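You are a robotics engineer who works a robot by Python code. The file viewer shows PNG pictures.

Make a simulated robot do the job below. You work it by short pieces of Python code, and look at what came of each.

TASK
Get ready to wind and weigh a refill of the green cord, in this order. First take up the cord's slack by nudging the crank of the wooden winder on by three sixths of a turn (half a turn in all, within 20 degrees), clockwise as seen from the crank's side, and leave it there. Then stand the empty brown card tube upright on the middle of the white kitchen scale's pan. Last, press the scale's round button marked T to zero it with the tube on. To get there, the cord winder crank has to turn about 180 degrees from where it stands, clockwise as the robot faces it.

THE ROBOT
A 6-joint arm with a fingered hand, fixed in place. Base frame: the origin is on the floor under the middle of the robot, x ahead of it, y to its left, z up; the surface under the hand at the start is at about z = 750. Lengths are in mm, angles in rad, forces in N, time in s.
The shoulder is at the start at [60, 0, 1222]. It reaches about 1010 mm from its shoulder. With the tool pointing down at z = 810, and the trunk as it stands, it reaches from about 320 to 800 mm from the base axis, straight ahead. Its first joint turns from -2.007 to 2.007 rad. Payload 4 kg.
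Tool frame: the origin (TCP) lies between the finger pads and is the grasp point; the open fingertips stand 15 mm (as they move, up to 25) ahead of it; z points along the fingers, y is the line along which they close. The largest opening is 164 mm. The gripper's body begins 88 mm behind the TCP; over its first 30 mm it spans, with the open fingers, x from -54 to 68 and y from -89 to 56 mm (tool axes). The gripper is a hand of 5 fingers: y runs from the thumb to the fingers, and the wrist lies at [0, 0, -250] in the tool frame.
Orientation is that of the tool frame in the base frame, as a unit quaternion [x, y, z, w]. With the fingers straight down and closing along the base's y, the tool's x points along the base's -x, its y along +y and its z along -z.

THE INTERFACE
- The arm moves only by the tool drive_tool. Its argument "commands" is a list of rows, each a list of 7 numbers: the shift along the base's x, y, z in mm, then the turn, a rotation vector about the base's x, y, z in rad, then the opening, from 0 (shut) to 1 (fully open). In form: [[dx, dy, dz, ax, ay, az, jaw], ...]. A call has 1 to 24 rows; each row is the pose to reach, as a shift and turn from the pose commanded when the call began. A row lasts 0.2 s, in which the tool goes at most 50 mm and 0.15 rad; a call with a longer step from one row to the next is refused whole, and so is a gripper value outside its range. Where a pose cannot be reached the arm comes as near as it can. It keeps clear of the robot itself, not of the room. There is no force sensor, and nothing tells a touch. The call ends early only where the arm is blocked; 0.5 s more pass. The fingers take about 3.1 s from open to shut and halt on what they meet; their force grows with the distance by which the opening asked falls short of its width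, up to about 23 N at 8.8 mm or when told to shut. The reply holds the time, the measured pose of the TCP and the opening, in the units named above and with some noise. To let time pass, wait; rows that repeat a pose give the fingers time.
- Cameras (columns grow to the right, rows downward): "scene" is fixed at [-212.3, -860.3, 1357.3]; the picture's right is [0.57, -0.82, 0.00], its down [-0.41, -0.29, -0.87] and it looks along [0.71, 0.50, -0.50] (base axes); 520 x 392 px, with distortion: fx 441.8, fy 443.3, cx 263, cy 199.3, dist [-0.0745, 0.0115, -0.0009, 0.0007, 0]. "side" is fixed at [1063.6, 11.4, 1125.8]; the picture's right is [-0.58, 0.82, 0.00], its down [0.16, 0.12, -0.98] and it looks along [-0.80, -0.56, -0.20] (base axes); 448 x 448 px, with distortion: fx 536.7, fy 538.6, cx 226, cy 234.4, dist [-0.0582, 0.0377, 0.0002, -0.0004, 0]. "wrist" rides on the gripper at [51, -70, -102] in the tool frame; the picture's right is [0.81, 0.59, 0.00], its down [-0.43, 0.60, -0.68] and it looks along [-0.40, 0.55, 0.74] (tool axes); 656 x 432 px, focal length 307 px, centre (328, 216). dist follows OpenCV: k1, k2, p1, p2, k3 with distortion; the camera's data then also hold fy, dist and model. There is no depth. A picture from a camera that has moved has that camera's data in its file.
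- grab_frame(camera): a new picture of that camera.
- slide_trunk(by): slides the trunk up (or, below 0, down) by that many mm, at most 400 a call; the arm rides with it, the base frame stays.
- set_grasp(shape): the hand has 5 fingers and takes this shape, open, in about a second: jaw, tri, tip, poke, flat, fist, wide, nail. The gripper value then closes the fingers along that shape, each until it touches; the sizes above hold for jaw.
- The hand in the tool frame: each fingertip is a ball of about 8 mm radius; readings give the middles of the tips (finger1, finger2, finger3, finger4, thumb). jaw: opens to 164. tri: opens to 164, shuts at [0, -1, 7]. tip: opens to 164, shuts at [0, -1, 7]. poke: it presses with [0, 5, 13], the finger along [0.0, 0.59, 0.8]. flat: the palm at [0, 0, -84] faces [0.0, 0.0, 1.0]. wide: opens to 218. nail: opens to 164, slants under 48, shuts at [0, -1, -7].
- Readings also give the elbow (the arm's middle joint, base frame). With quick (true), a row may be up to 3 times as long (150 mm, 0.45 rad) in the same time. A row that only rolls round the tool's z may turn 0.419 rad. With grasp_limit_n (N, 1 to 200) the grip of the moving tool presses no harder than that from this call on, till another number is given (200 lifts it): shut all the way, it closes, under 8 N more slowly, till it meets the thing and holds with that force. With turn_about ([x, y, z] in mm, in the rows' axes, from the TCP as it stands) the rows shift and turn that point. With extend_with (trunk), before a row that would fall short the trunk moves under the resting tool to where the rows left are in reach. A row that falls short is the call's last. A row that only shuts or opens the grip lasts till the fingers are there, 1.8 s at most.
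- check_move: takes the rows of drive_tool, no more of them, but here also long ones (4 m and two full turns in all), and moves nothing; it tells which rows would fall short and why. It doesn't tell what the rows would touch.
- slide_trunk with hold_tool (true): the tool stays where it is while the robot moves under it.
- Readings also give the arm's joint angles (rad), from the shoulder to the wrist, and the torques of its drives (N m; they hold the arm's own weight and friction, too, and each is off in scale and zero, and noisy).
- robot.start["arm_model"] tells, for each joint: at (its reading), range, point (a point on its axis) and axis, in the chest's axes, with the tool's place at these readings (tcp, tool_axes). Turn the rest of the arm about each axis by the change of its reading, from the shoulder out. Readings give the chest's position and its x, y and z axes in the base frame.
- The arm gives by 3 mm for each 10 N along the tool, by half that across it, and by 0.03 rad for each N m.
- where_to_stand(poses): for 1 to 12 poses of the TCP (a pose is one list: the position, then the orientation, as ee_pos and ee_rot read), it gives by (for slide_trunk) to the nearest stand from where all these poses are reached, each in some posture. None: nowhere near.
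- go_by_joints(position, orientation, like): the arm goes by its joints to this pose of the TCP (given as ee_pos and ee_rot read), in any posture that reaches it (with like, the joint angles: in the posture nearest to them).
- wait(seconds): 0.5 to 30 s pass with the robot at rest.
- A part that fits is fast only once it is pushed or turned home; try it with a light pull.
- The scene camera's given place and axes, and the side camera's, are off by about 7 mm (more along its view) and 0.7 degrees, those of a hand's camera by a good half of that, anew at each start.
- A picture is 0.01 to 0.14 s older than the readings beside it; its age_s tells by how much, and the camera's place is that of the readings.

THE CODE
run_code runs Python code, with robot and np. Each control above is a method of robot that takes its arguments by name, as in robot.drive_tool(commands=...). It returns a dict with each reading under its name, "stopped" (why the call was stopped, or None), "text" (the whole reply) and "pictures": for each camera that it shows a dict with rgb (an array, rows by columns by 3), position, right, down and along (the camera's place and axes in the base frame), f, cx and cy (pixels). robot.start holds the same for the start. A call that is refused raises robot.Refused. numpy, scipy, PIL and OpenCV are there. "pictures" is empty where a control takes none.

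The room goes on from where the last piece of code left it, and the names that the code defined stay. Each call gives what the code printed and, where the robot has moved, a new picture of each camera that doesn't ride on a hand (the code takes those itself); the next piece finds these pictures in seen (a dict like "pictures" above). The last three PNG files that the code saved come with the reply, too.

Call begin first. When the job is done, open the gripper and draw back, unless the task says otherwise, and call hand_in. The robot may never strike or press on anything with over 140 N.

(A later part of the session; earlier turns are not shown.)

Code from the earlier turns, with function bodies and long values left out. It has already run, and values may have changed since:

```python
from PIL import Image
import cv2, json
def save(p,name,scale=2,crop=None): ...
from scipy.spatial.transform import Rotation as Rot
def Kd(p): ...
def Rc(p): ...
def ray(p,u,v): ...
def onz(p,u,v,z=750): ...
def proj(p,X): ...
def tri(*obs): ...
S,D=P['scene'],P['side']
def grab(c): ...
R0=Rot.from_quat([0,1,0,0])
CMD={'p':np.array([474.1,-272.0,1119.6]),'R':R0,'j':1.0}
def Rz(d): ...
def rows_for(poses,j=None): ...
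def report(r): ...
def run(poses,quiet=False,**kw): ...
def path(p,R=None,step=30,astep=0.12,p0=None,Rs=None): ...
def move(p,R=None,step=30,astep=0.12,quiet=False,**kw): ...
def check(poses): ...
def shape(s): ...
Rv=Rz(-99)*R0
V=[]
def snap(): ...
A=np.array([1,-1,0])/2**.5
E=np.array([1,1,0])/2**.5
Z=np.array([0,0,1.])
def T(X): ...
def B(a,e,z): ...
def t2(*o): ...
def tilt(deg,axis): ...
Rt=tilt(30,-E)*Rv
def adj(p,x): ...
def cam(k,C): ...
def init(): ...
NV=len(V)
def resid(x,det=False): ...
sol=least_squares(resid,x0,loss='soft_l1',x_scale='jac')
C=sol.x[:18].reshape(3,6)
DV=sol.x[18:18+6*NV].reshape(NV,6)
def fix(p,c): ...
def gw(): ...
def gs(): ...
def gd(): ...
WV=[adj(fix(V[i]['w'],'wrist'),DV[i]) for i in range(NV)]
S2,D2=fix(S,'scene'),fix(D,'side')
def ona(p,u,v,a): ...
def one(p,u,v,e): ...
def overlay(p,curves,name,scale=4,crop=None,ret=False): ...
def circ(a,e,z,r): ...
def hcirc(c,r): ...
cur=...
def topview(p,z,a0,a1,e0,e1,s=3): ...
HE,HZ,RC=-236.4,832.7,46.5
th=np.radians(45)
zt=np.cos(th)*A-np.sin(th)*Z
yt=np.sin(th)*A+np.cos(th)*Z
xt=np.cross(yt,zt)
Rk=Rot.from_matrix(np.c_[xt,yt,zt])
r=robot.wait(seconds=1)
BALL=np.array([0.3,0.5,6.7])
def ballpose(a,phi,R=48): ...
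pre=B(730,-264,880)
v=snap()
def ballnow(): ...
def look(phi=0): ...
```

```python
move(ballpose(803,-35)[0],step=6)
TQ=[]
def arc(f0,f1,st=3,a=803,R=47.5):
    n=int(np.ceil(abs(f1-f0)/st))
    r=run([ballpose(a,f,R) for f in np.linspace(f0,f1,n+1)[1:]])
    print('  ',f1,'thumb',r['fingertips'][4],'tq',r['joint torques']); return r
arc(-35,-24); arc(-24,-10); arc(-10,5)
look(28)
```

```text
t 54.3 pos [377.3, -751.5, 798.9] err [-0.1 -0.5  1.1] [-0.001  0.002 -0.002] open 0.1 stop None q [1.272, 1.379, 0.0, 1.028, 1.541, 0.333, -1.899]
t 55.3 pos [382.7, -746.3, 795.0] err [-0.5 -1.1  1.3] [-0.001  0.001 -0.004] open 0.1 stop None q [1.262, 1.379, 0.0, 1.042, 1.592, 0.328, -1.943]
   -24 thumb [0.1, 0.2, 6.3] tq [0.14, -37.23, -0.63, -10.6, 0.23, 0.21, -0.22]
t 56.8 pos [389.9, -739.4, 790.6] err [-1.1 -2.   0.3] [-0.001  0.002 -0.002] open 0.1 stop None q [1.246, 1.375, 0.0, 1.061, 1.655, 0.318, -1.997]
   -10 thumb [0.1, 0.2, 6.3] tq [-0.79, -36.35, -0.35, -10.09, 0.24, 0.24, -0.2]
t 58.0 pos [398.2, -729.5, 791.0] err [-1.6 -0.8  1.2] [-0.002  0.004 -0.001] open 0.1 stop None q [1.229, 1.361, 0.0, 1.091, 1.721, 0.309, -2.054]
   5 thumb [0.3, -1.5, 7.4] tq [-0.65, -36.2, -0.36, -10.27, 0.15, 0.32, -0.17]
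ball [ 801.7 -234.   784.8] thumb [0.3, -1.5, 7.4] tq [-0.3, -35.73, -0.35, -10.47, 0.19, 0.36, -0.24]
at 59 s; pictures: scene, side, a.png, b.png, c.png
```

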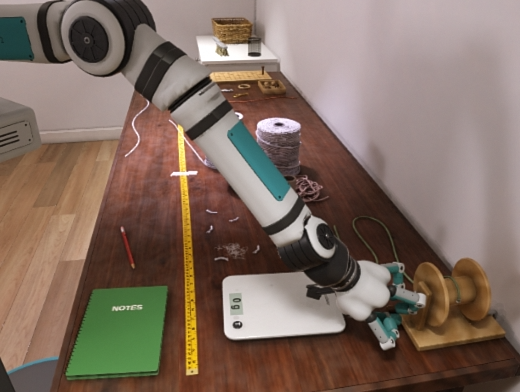

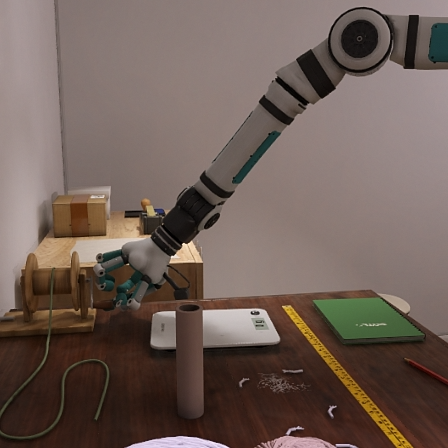

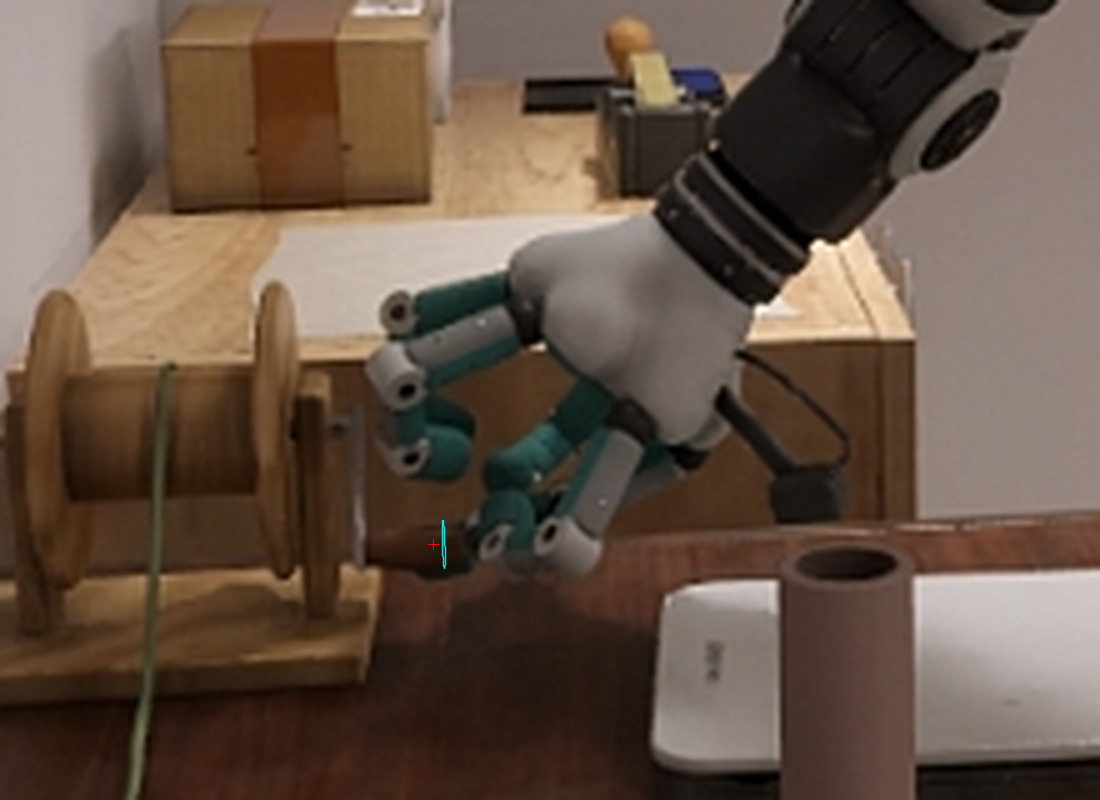

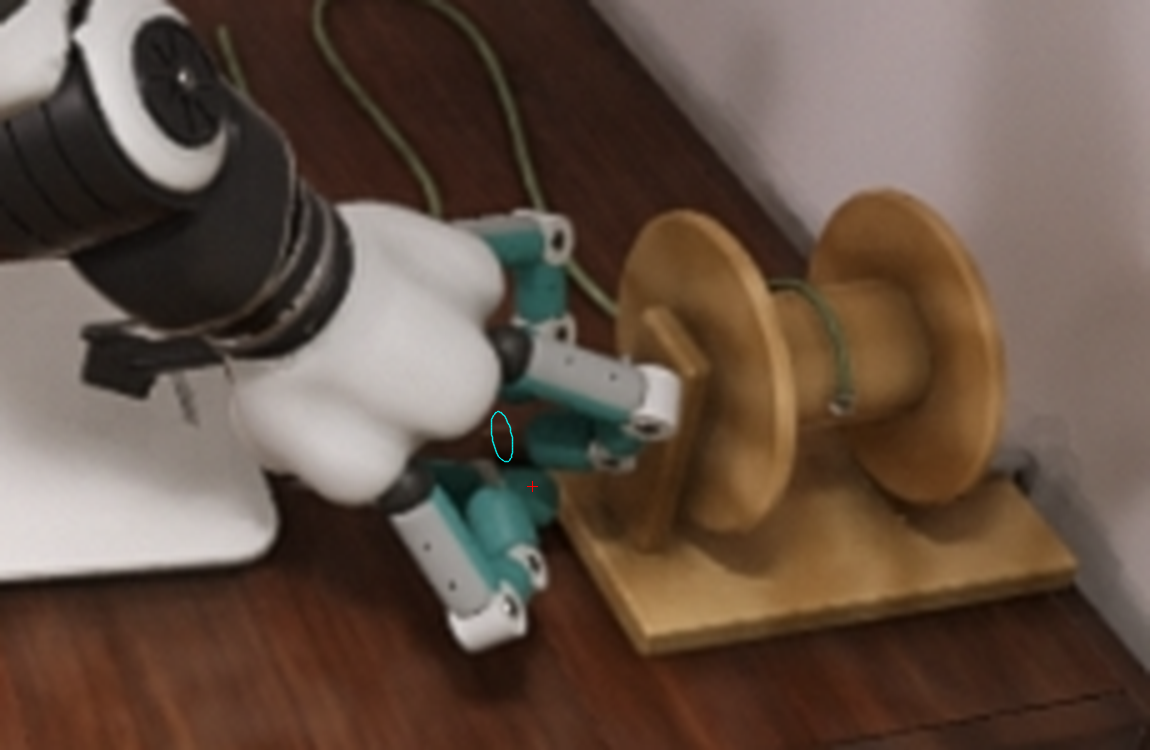

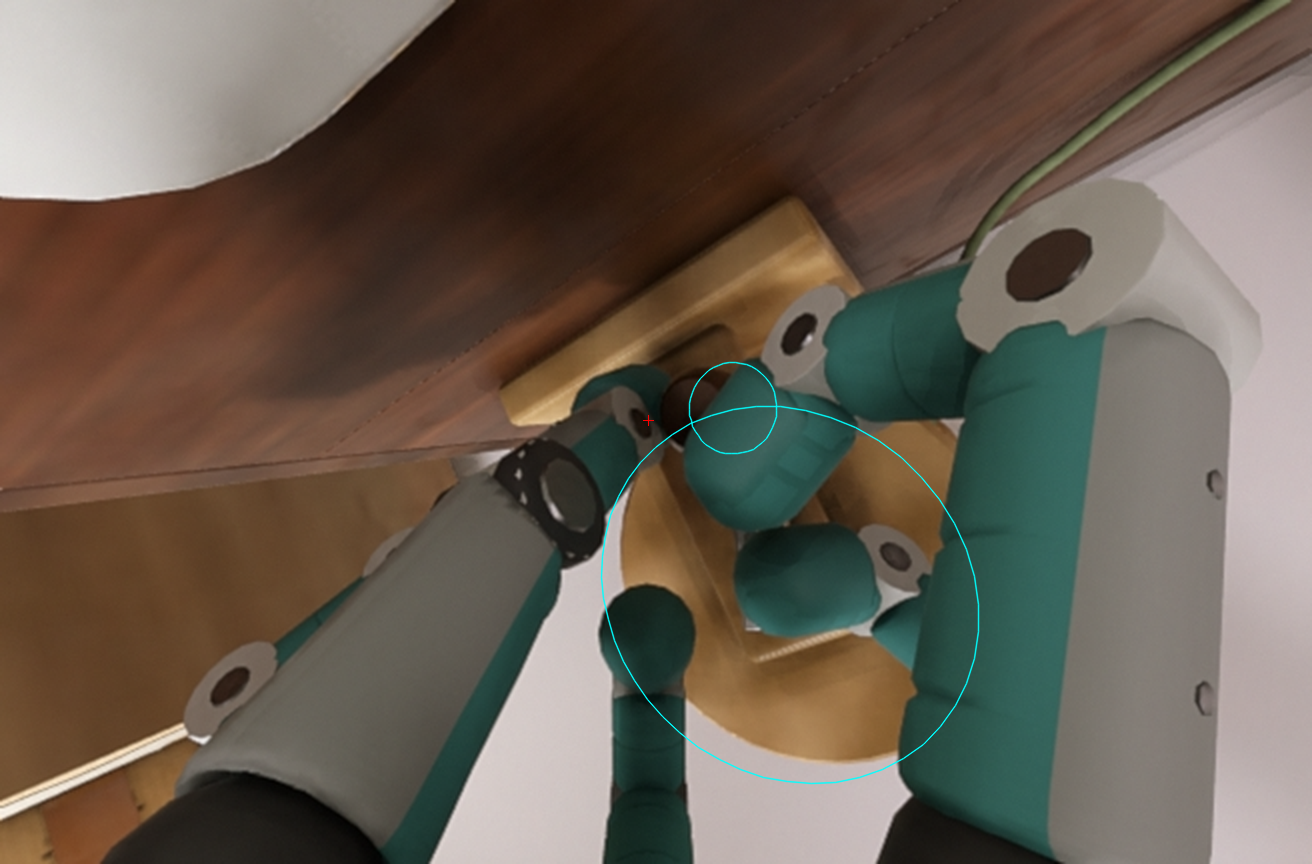

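```python
def ballpose(a,phi,R=48): 
    f=np.radians(phi); return (B(a,HE+R*np.sin(f),HZ+1.0-R*np.cos(f))-Rk.apply(BALL),Rk)
arc(5,17,R=47); arc(17,29,R=47); arc(29,42,R=47)
look(60)
```

```text
t 59.7 pos [406.7, -723.4, 793.7] err [ 0.1 -1.5  0.6] [-0.001  0.002 -0.002] open 0.1 stop None q [1.216, 1.344, 0.0, 1.124, 1.778, 0.302, -2.101]
   17 thumb [-0.2, 0.3, 6.1] tq [-0.93, -35.82, -0.14, -10.45, 0.07, 0.33, -0.15]
t 60.8 pos [412.4, -716.2, 797.8] err [-0.5 -0.7  0.8] [-0.001  0.002 -0.002] open 0.1 stop None q [1.203, 1.325, 0.0, 1.15, 1.822, 0.297, -2.136]
   29 thumb [-0.2, 0.3, 6.1] tq [-0.84, -36.53, -0.23, -10.21, 0.21, 0.31, -0.13]
t 62.1 pos [420.1, -711.0, 804.0] err [ 1.  -1.7  0.8] [-0.001  0.002 -0.002] open 0.1 stop None q [1.19, 1.304, 0.0, 1.18, 1.861, 0.291, -2.166]
   42 thumb [-0.3, -0.3, 6.8] tq [-0.5, -36.39, -0.66, -10.13, 0.19, 0.35, -0.15]
ball [ 804.4 -206.2  799.1] thumb [-0.3, -0.3, 6.8] tq [-0.43, -36.14, -0.26, -10.53, 0.13, 0.36, -0.17]
at 63 s; pictures: scene, side, a.png, b.png, c.png
```

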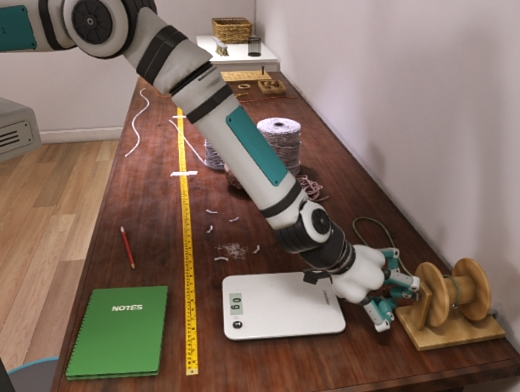

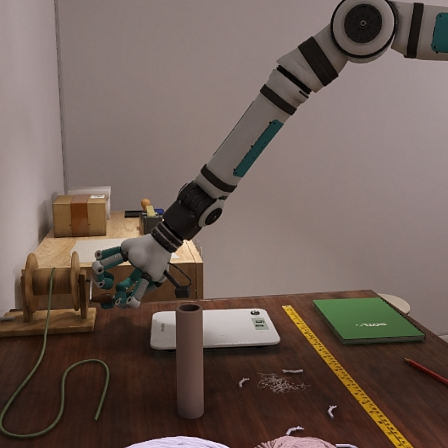

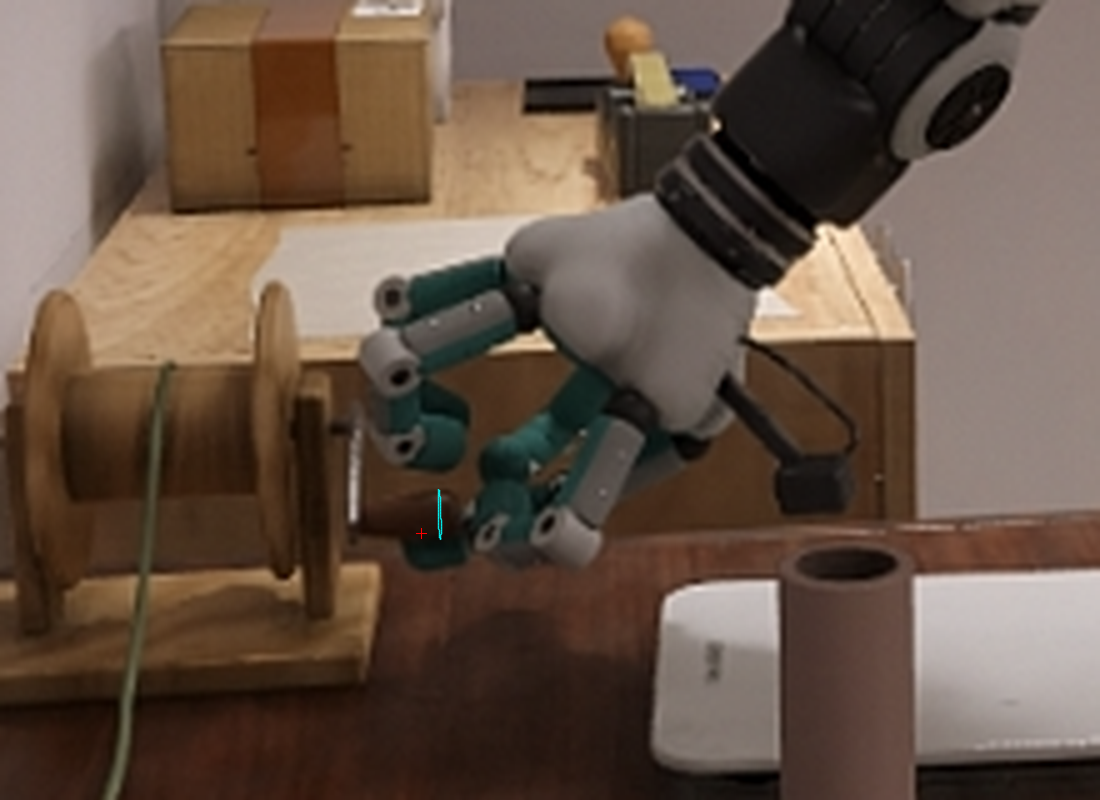

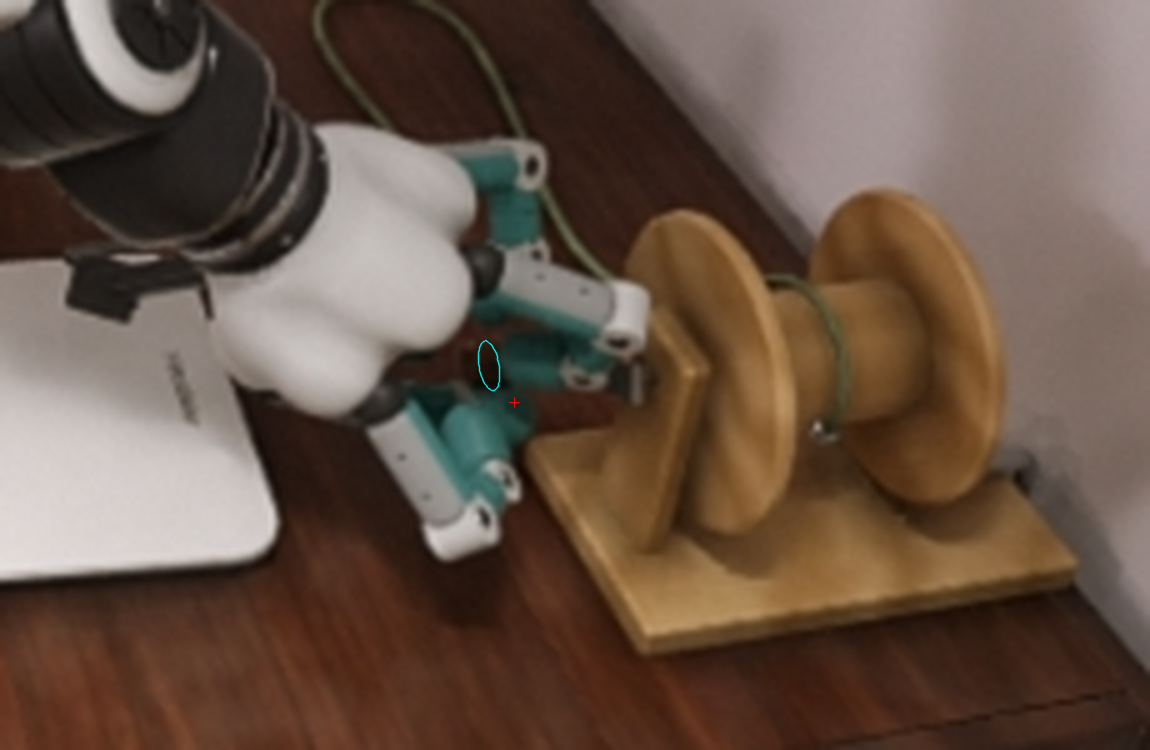

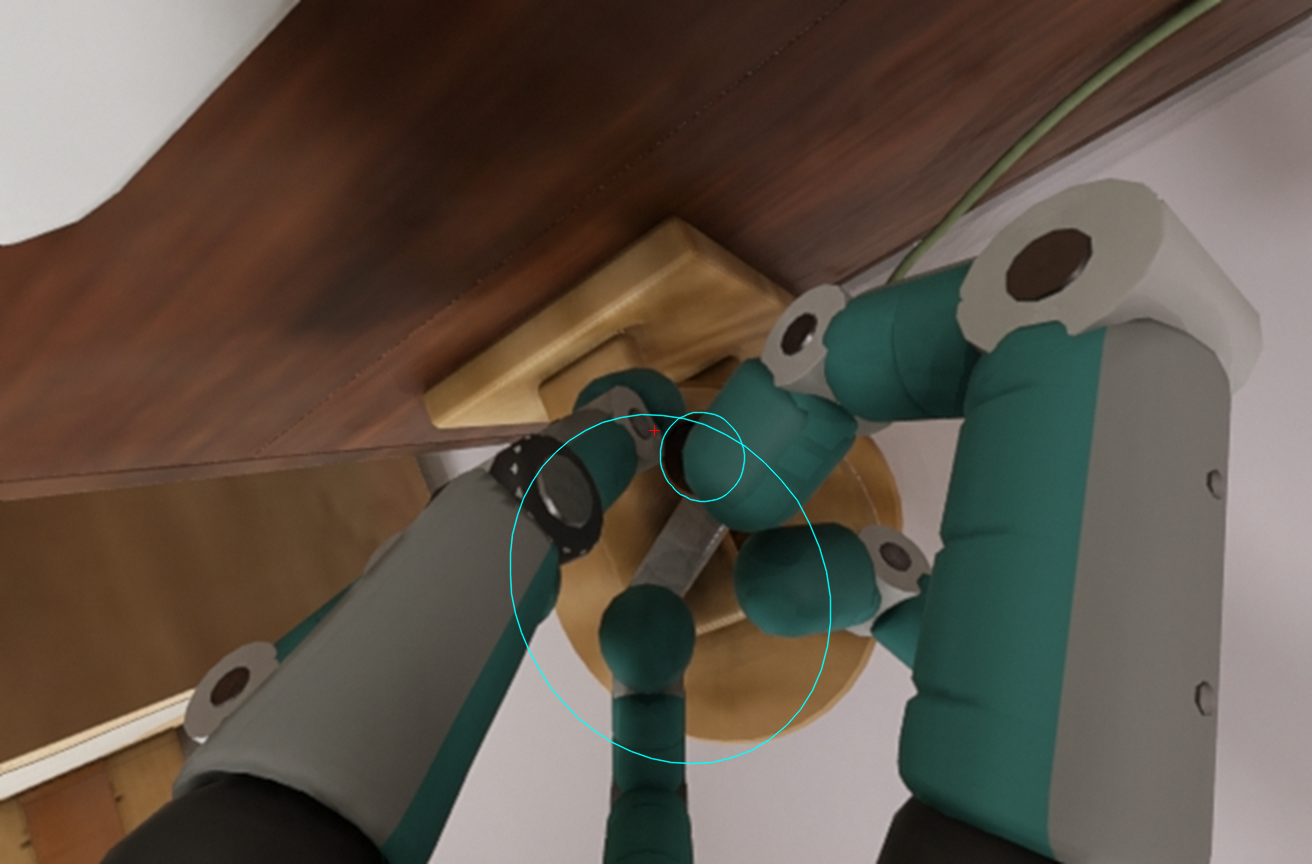

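```python
arc(42,62,R=47); arc(62,82,R=47); arc(82,102,R=47)
look(120)
```

```text
t 64.5 pos [426.1, -702.3, 816.0] err [-0.1 -0.1 -0. ] [-0.001  0.002 -0.002] open 0.1 stop None q [1.175, 1.258, 0.0, 1.23, 1.904, 0.284, -2.199]
   62 thumb [-1.0, 0.4, 5.8] tq [-0.26, -34.79, -0.39, -10.51, 0.08, 0.43, -0.15]
t 66.2 pos [429.2, -699.5, 831.5] err [-0.5 -0.8 -0. ] [-0.001  0.002 -0.002] open 0.1 stop None q [1.168, 1.218, 0.0, 1.265, 1.897, 0.278, -2.187]
   82 thumb [0.2, 1.4, 6.8] tq [-0.66, -35.47, -0.42, -10.32, 0.04, 0.33, -0.13]
t 67.9 pos [429.6, -700.7, 849.7] err [ 0.3 -1.6  1.8] [-0.002  0.004 -0.001] open 0.1 stop None q [1.168, 1.18, 0.0, 1.29, 1.855, 0.274, -2.143]
   102 thumb [-0.5, 0.0, 5.2] tq [-0.45, -35.52, -0.31, -10.59, 0.06, 0.32, -0.2]
ball [ 802.8 -192.1  845.6] thumb [-0.5, 0.0, 5.2] tq [-0.36, -34.73, -0.06, -10.83, 0.11, 0.35, -0.21]
at 68 s; pictures: scene, side, a.png, b.png, c.png
```

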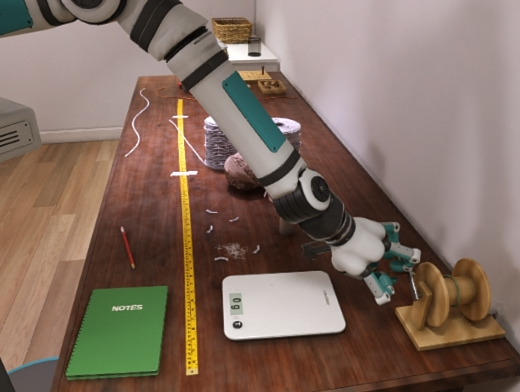

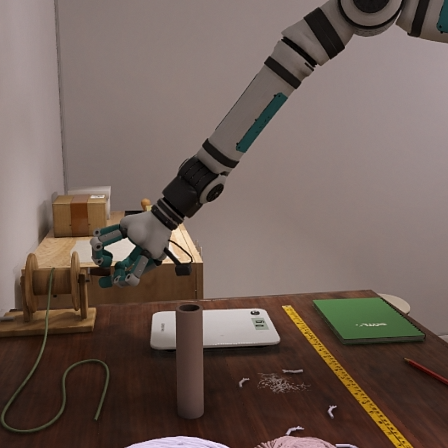

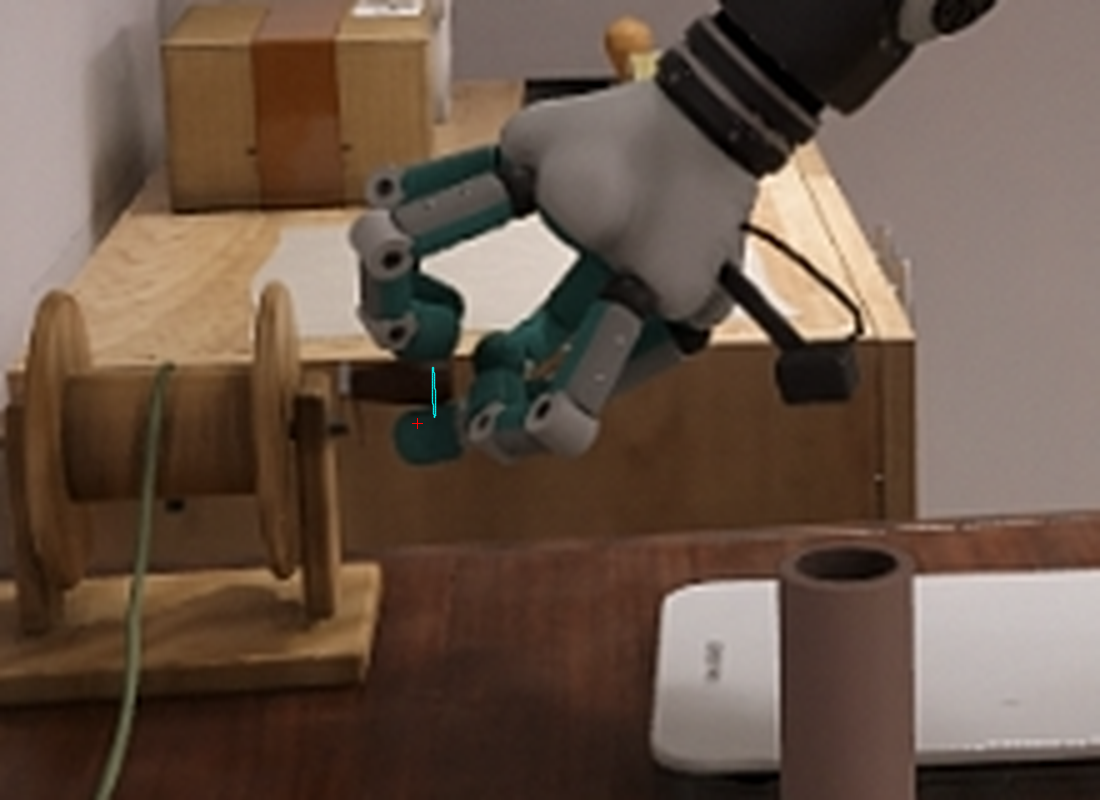

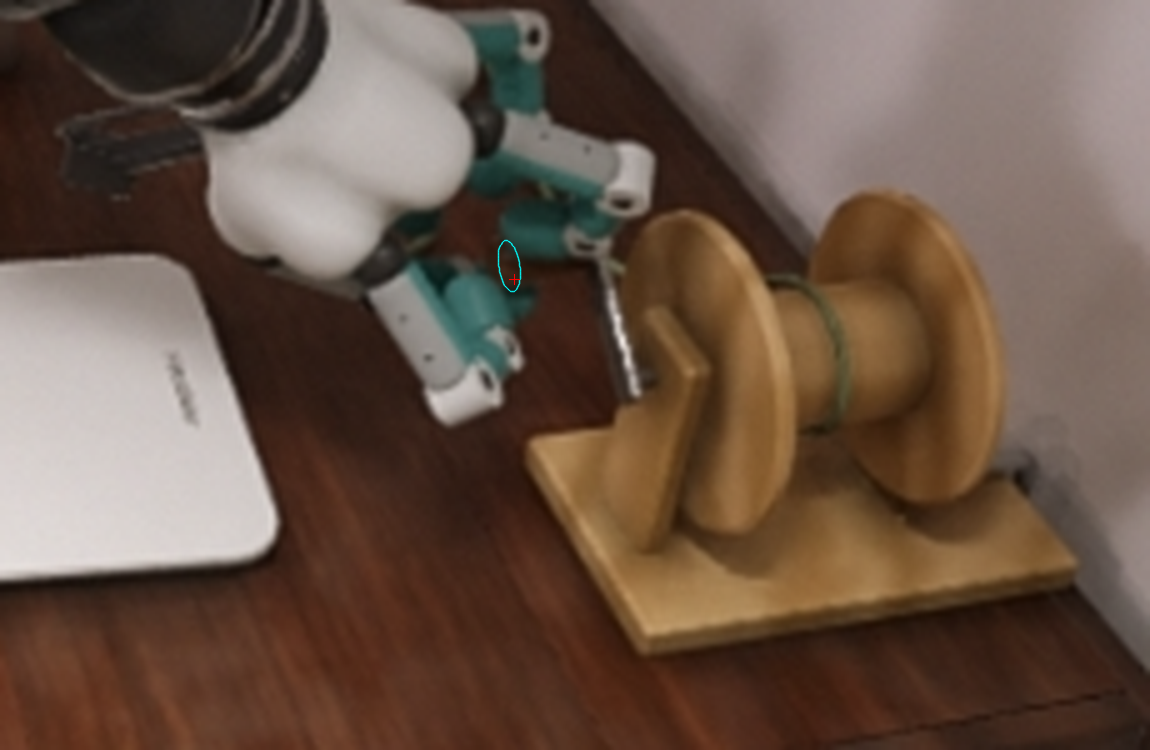

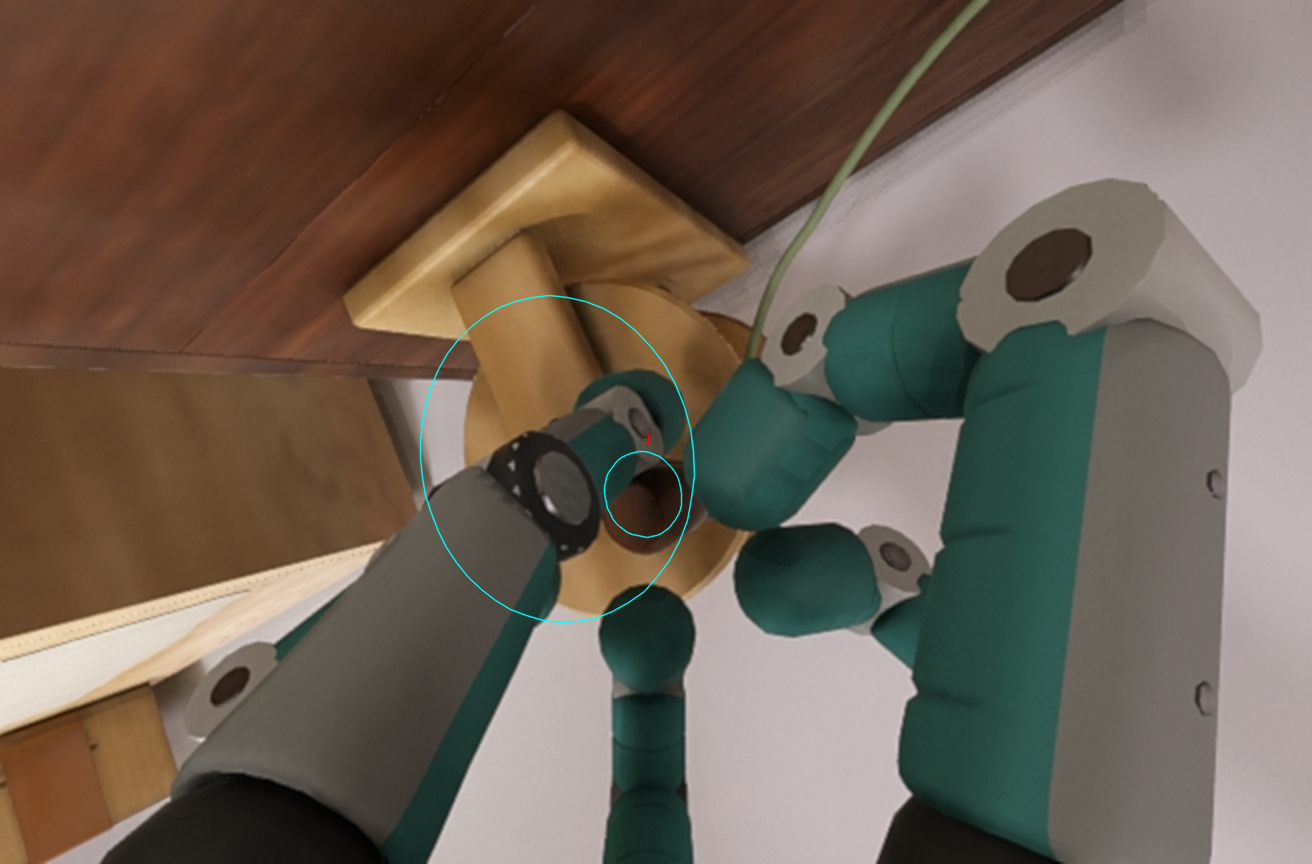

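```python
arc(102,120,R=47.5); arc(120,138,R=48); arc(138,154,R=48.5,st=2)
look(175)
```

```text
t 70.1 pos [425.6, -702.6, 862.2] err [-0.3 -0.1  0.4] [-0.002  0.004 -0.001] open 0.1 stop None q [1.176, 1.154, 0.0, 1.302, 1.789, 0.276, -2.082]
   120 thumb [-0.1, -0.9, 6.9] tq [-0.49, -34.32, -0.41, -11.28, 0.13, 0.29, -0.14]
t 71.8 pos [418.8, -709.6, 874.6] err [-0.7 -0.7  0.8] [-0.001  0.002 -0.002] open 0.1 stop None q [1.189, 1.134, 0.0, 1.302, 1.71, 0.281, -2.009]
   138 thumb [-0.1, -0.2, 7.1] tq [-0.3, -34.99, -0.51, -10.81, 0.2, 0.2, -0.25]
t 73.9 pos [411.7, -717.2, 882.3] err [-0.2 -0.7  0.6] [-0.001  0.002 -0.002] open 0.1 stop None q [1.204, 1.127, 0.0, 1.29, 1.63, 0.29, -1.939]
   154 thumb [0.6, 0.8, 6.2] tq [0.02, -35.92, -0.58, -10.94, 0.28, 0.08, -0.23]
ball [ 802.1 -215.8  878.4] thumb [0.2, -0.1, 5.6] tq [0.0, -34.68, -0.22, -10.99, 0.16, 0.21, -0.19]
at 74 s; pictures: scene, side, a.png, b.png, c.png
```

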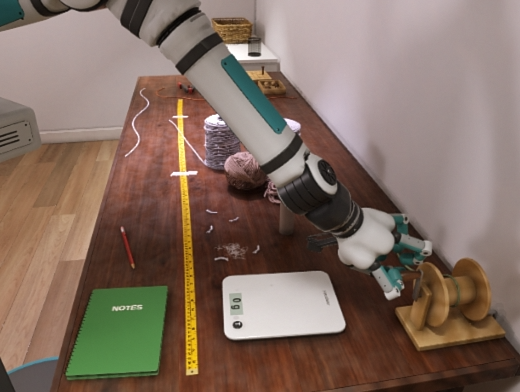

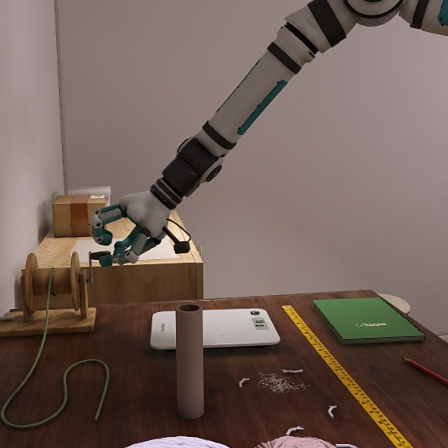

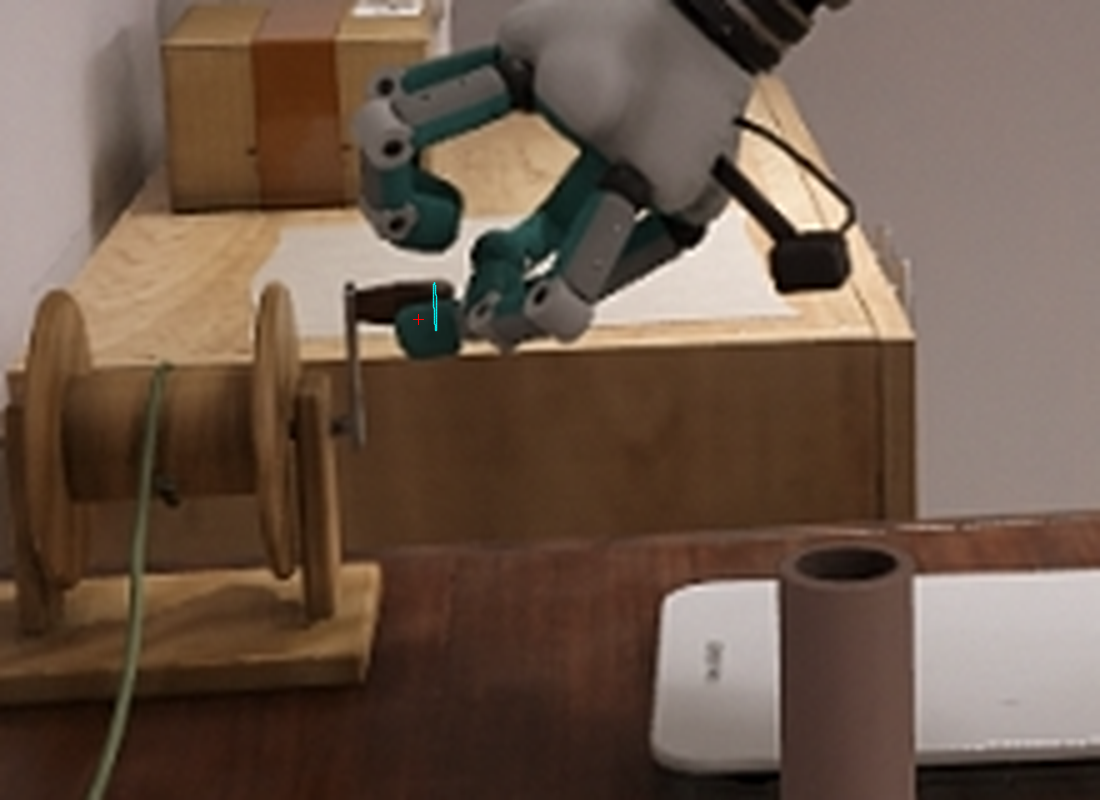

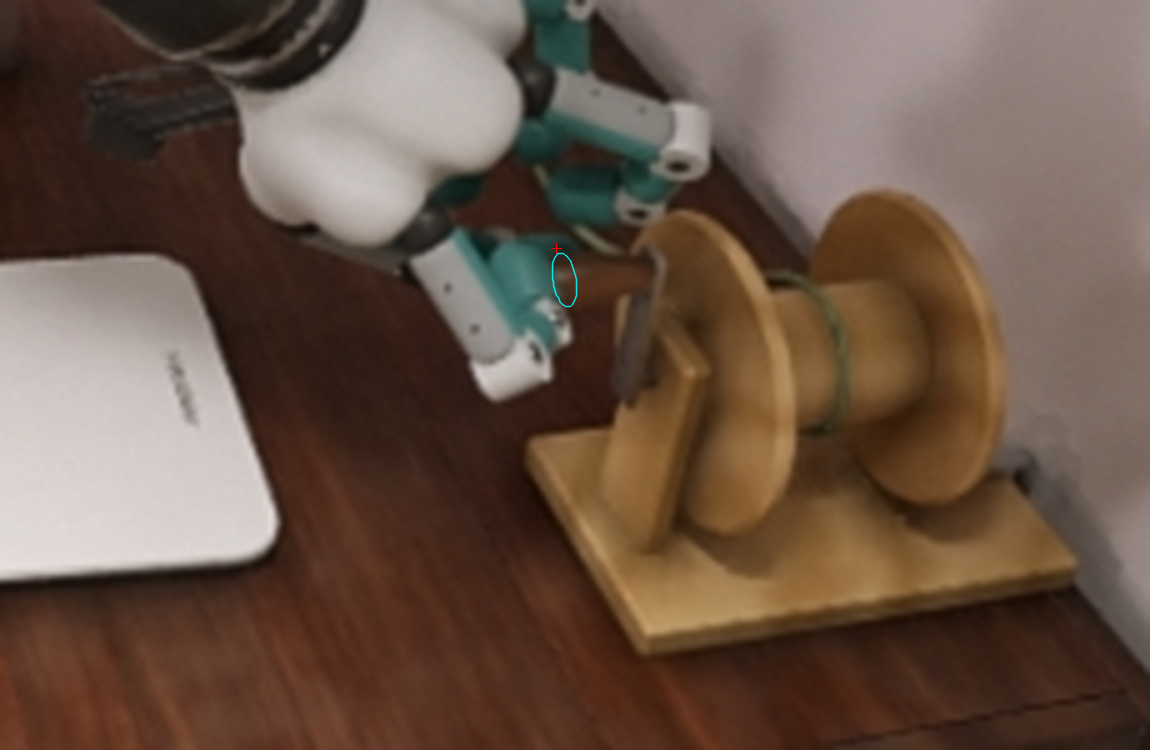

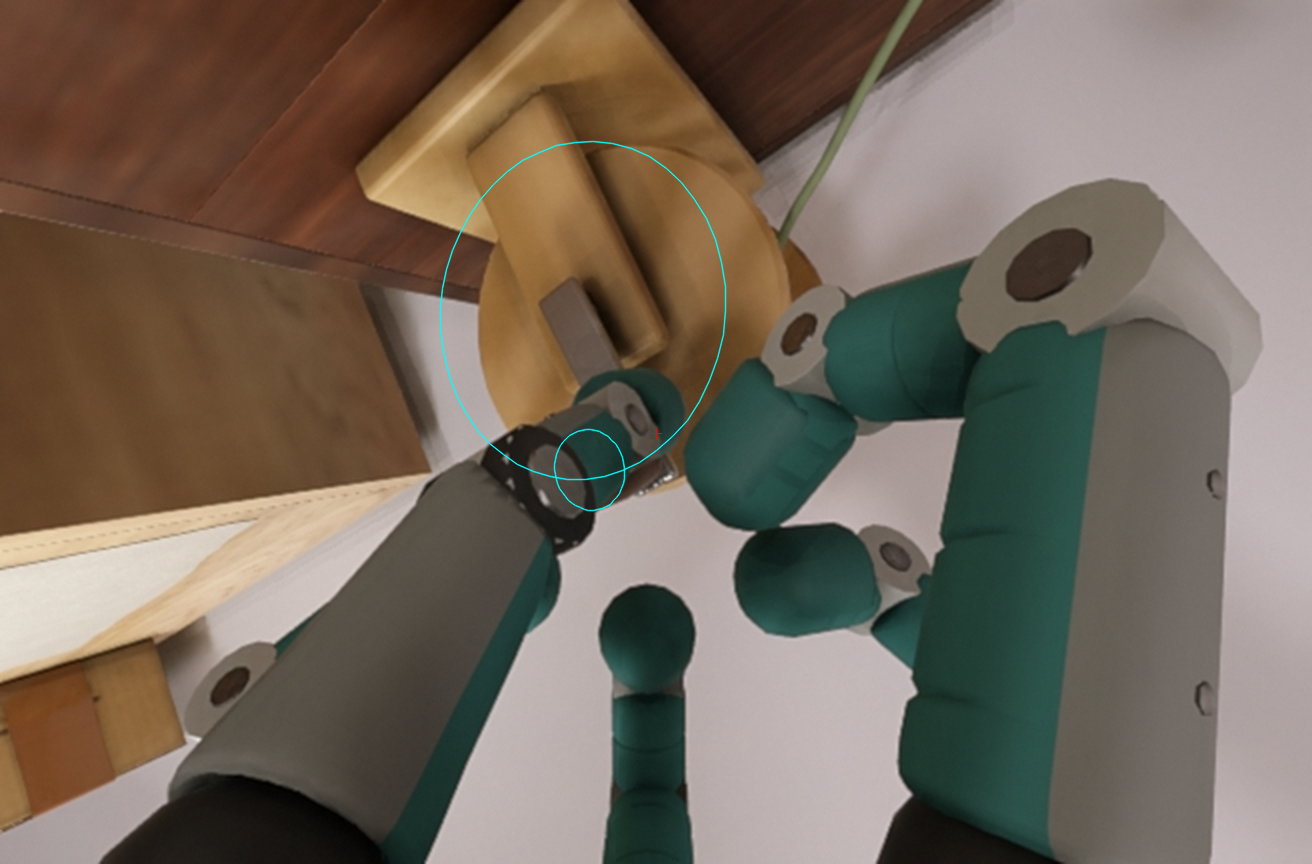

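```python
arc(154,159,R=48.5,st=1.5)
p=CMD['p'].copy()
move(p+6*E,step=3,quiet=True)
move(p+6*E-50*A,step=10,quiet=True)
move(B(690,-237,900),Rt)
shape('tip'); robot.wait(seconds=2)
w=gw()
def crankcur(phi):
    f=np.radians(phi); he,hz=HE+RC*np.sin(f),HZ-RC*np.cos(f)
    return [circ(797,he,hz,9),np.array([B(827,HE,HZ),B(827,he,hz)])]
overlay(w,crankcur(180),'a.png',6,(250,100,410,290))
overlay(gs(),crankcur(180),'b.png',7,(370,240,520,365))
```

```text
t 75.3 pos [409.3, -719.5, 884.0] err [ 0.2 -0.2  0.6] [-0.001  0.002 -0.002] open 0.1 stop None q [1.21, 1.127, 0.0, 1.285, 1.607, 0.291, -1.92]
   159 thumb [0.2, -0.1, 5.6] tq [0.06, -36.05, -0.24, -11.27, 0.07, 0.25, -0.17]
t 79.4 pos [319.8, -657.5, 901.4] err [-0.5 -2.   1.4] [ 0.002 -0.003 -0.   ] open 0.1 stop None q [1.278, 0.918, 0.0, 1.529, 0.831, 0.326, -1.864]
at 82 s; pictures: scene, side, a.png, b.png
```

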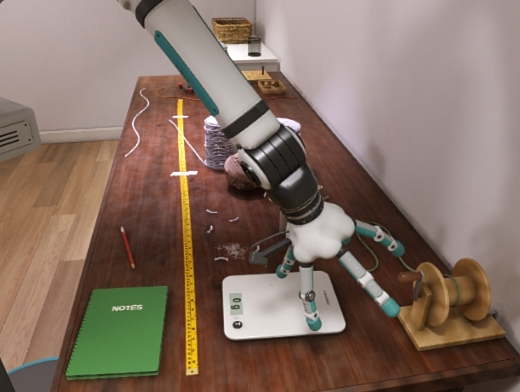

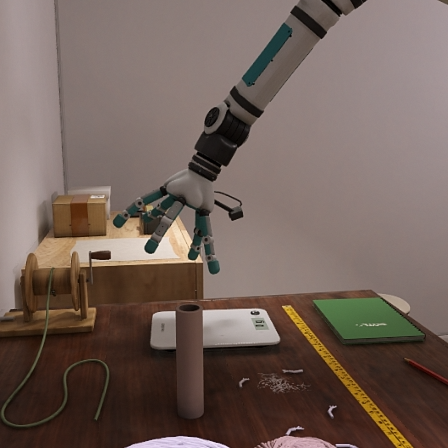

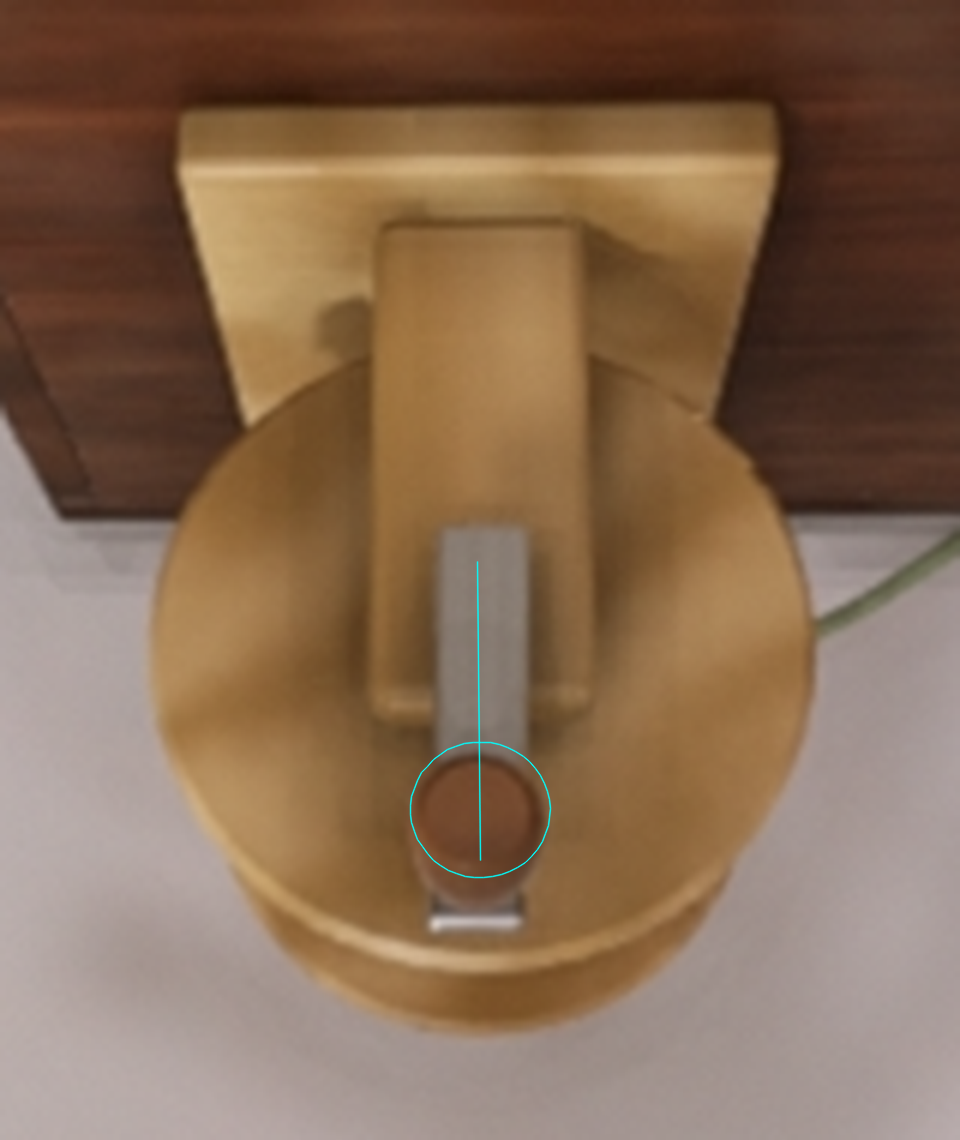

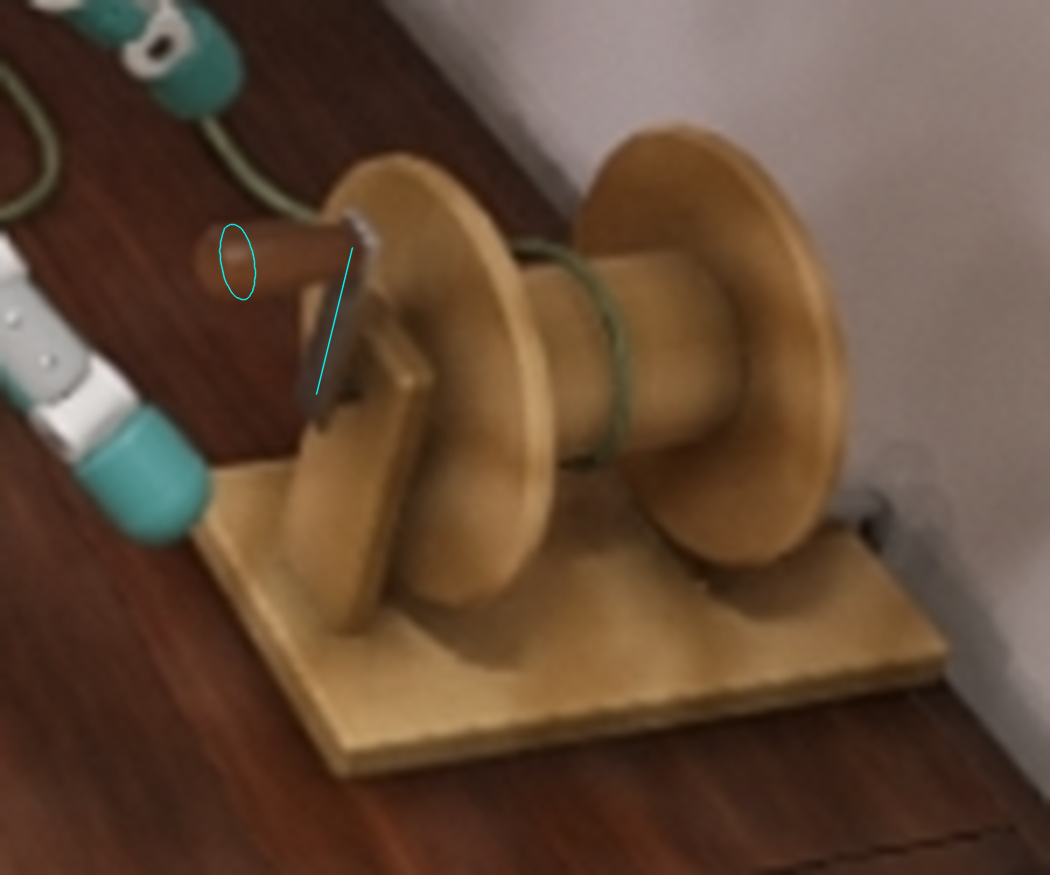

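```python
move(B(640,-200,1000),Rv,quiet=True)
shape('jaw')
TB=np.array([564.4,-395.4,893.9])
Rg=Rz(-90)*R0
move([TB[0]-40,TB[1]+30,1000],Rg,quiet=True); robot.wait(seconds=0.5)
w1=gw()
move([TB[0],TB[1],950],Rg); robot.wait(seconds=0.5)
w2=gw()
def tubecur(c,r=16,z0=750,h=143.9): return [hcirc([c[0],c[1],z0+h],r),hcirc([c[0],c[1],z0],r)]
overlay(w1,tubecur(TB),'a.png',4,(200,0,460,280))
overlay(w2,tubecur(TB),'b.png',4,(200,0,460,280))
overlay(gd(),tubecur(TB),'c.png',4,(80,180,320,440))
```

```text
t 89.3 pos [563.0, -395.9, 951.0] err [-1.4 -0.5  1. ] [ 0.001  0.001 -0.001] open 163.5 stop None q [0.667, 0.874, 0.0, 1.354, 0.0, 0.915, -0.667]
at 90 s; pictures: scene, side, a.png, b.png, c.png
```

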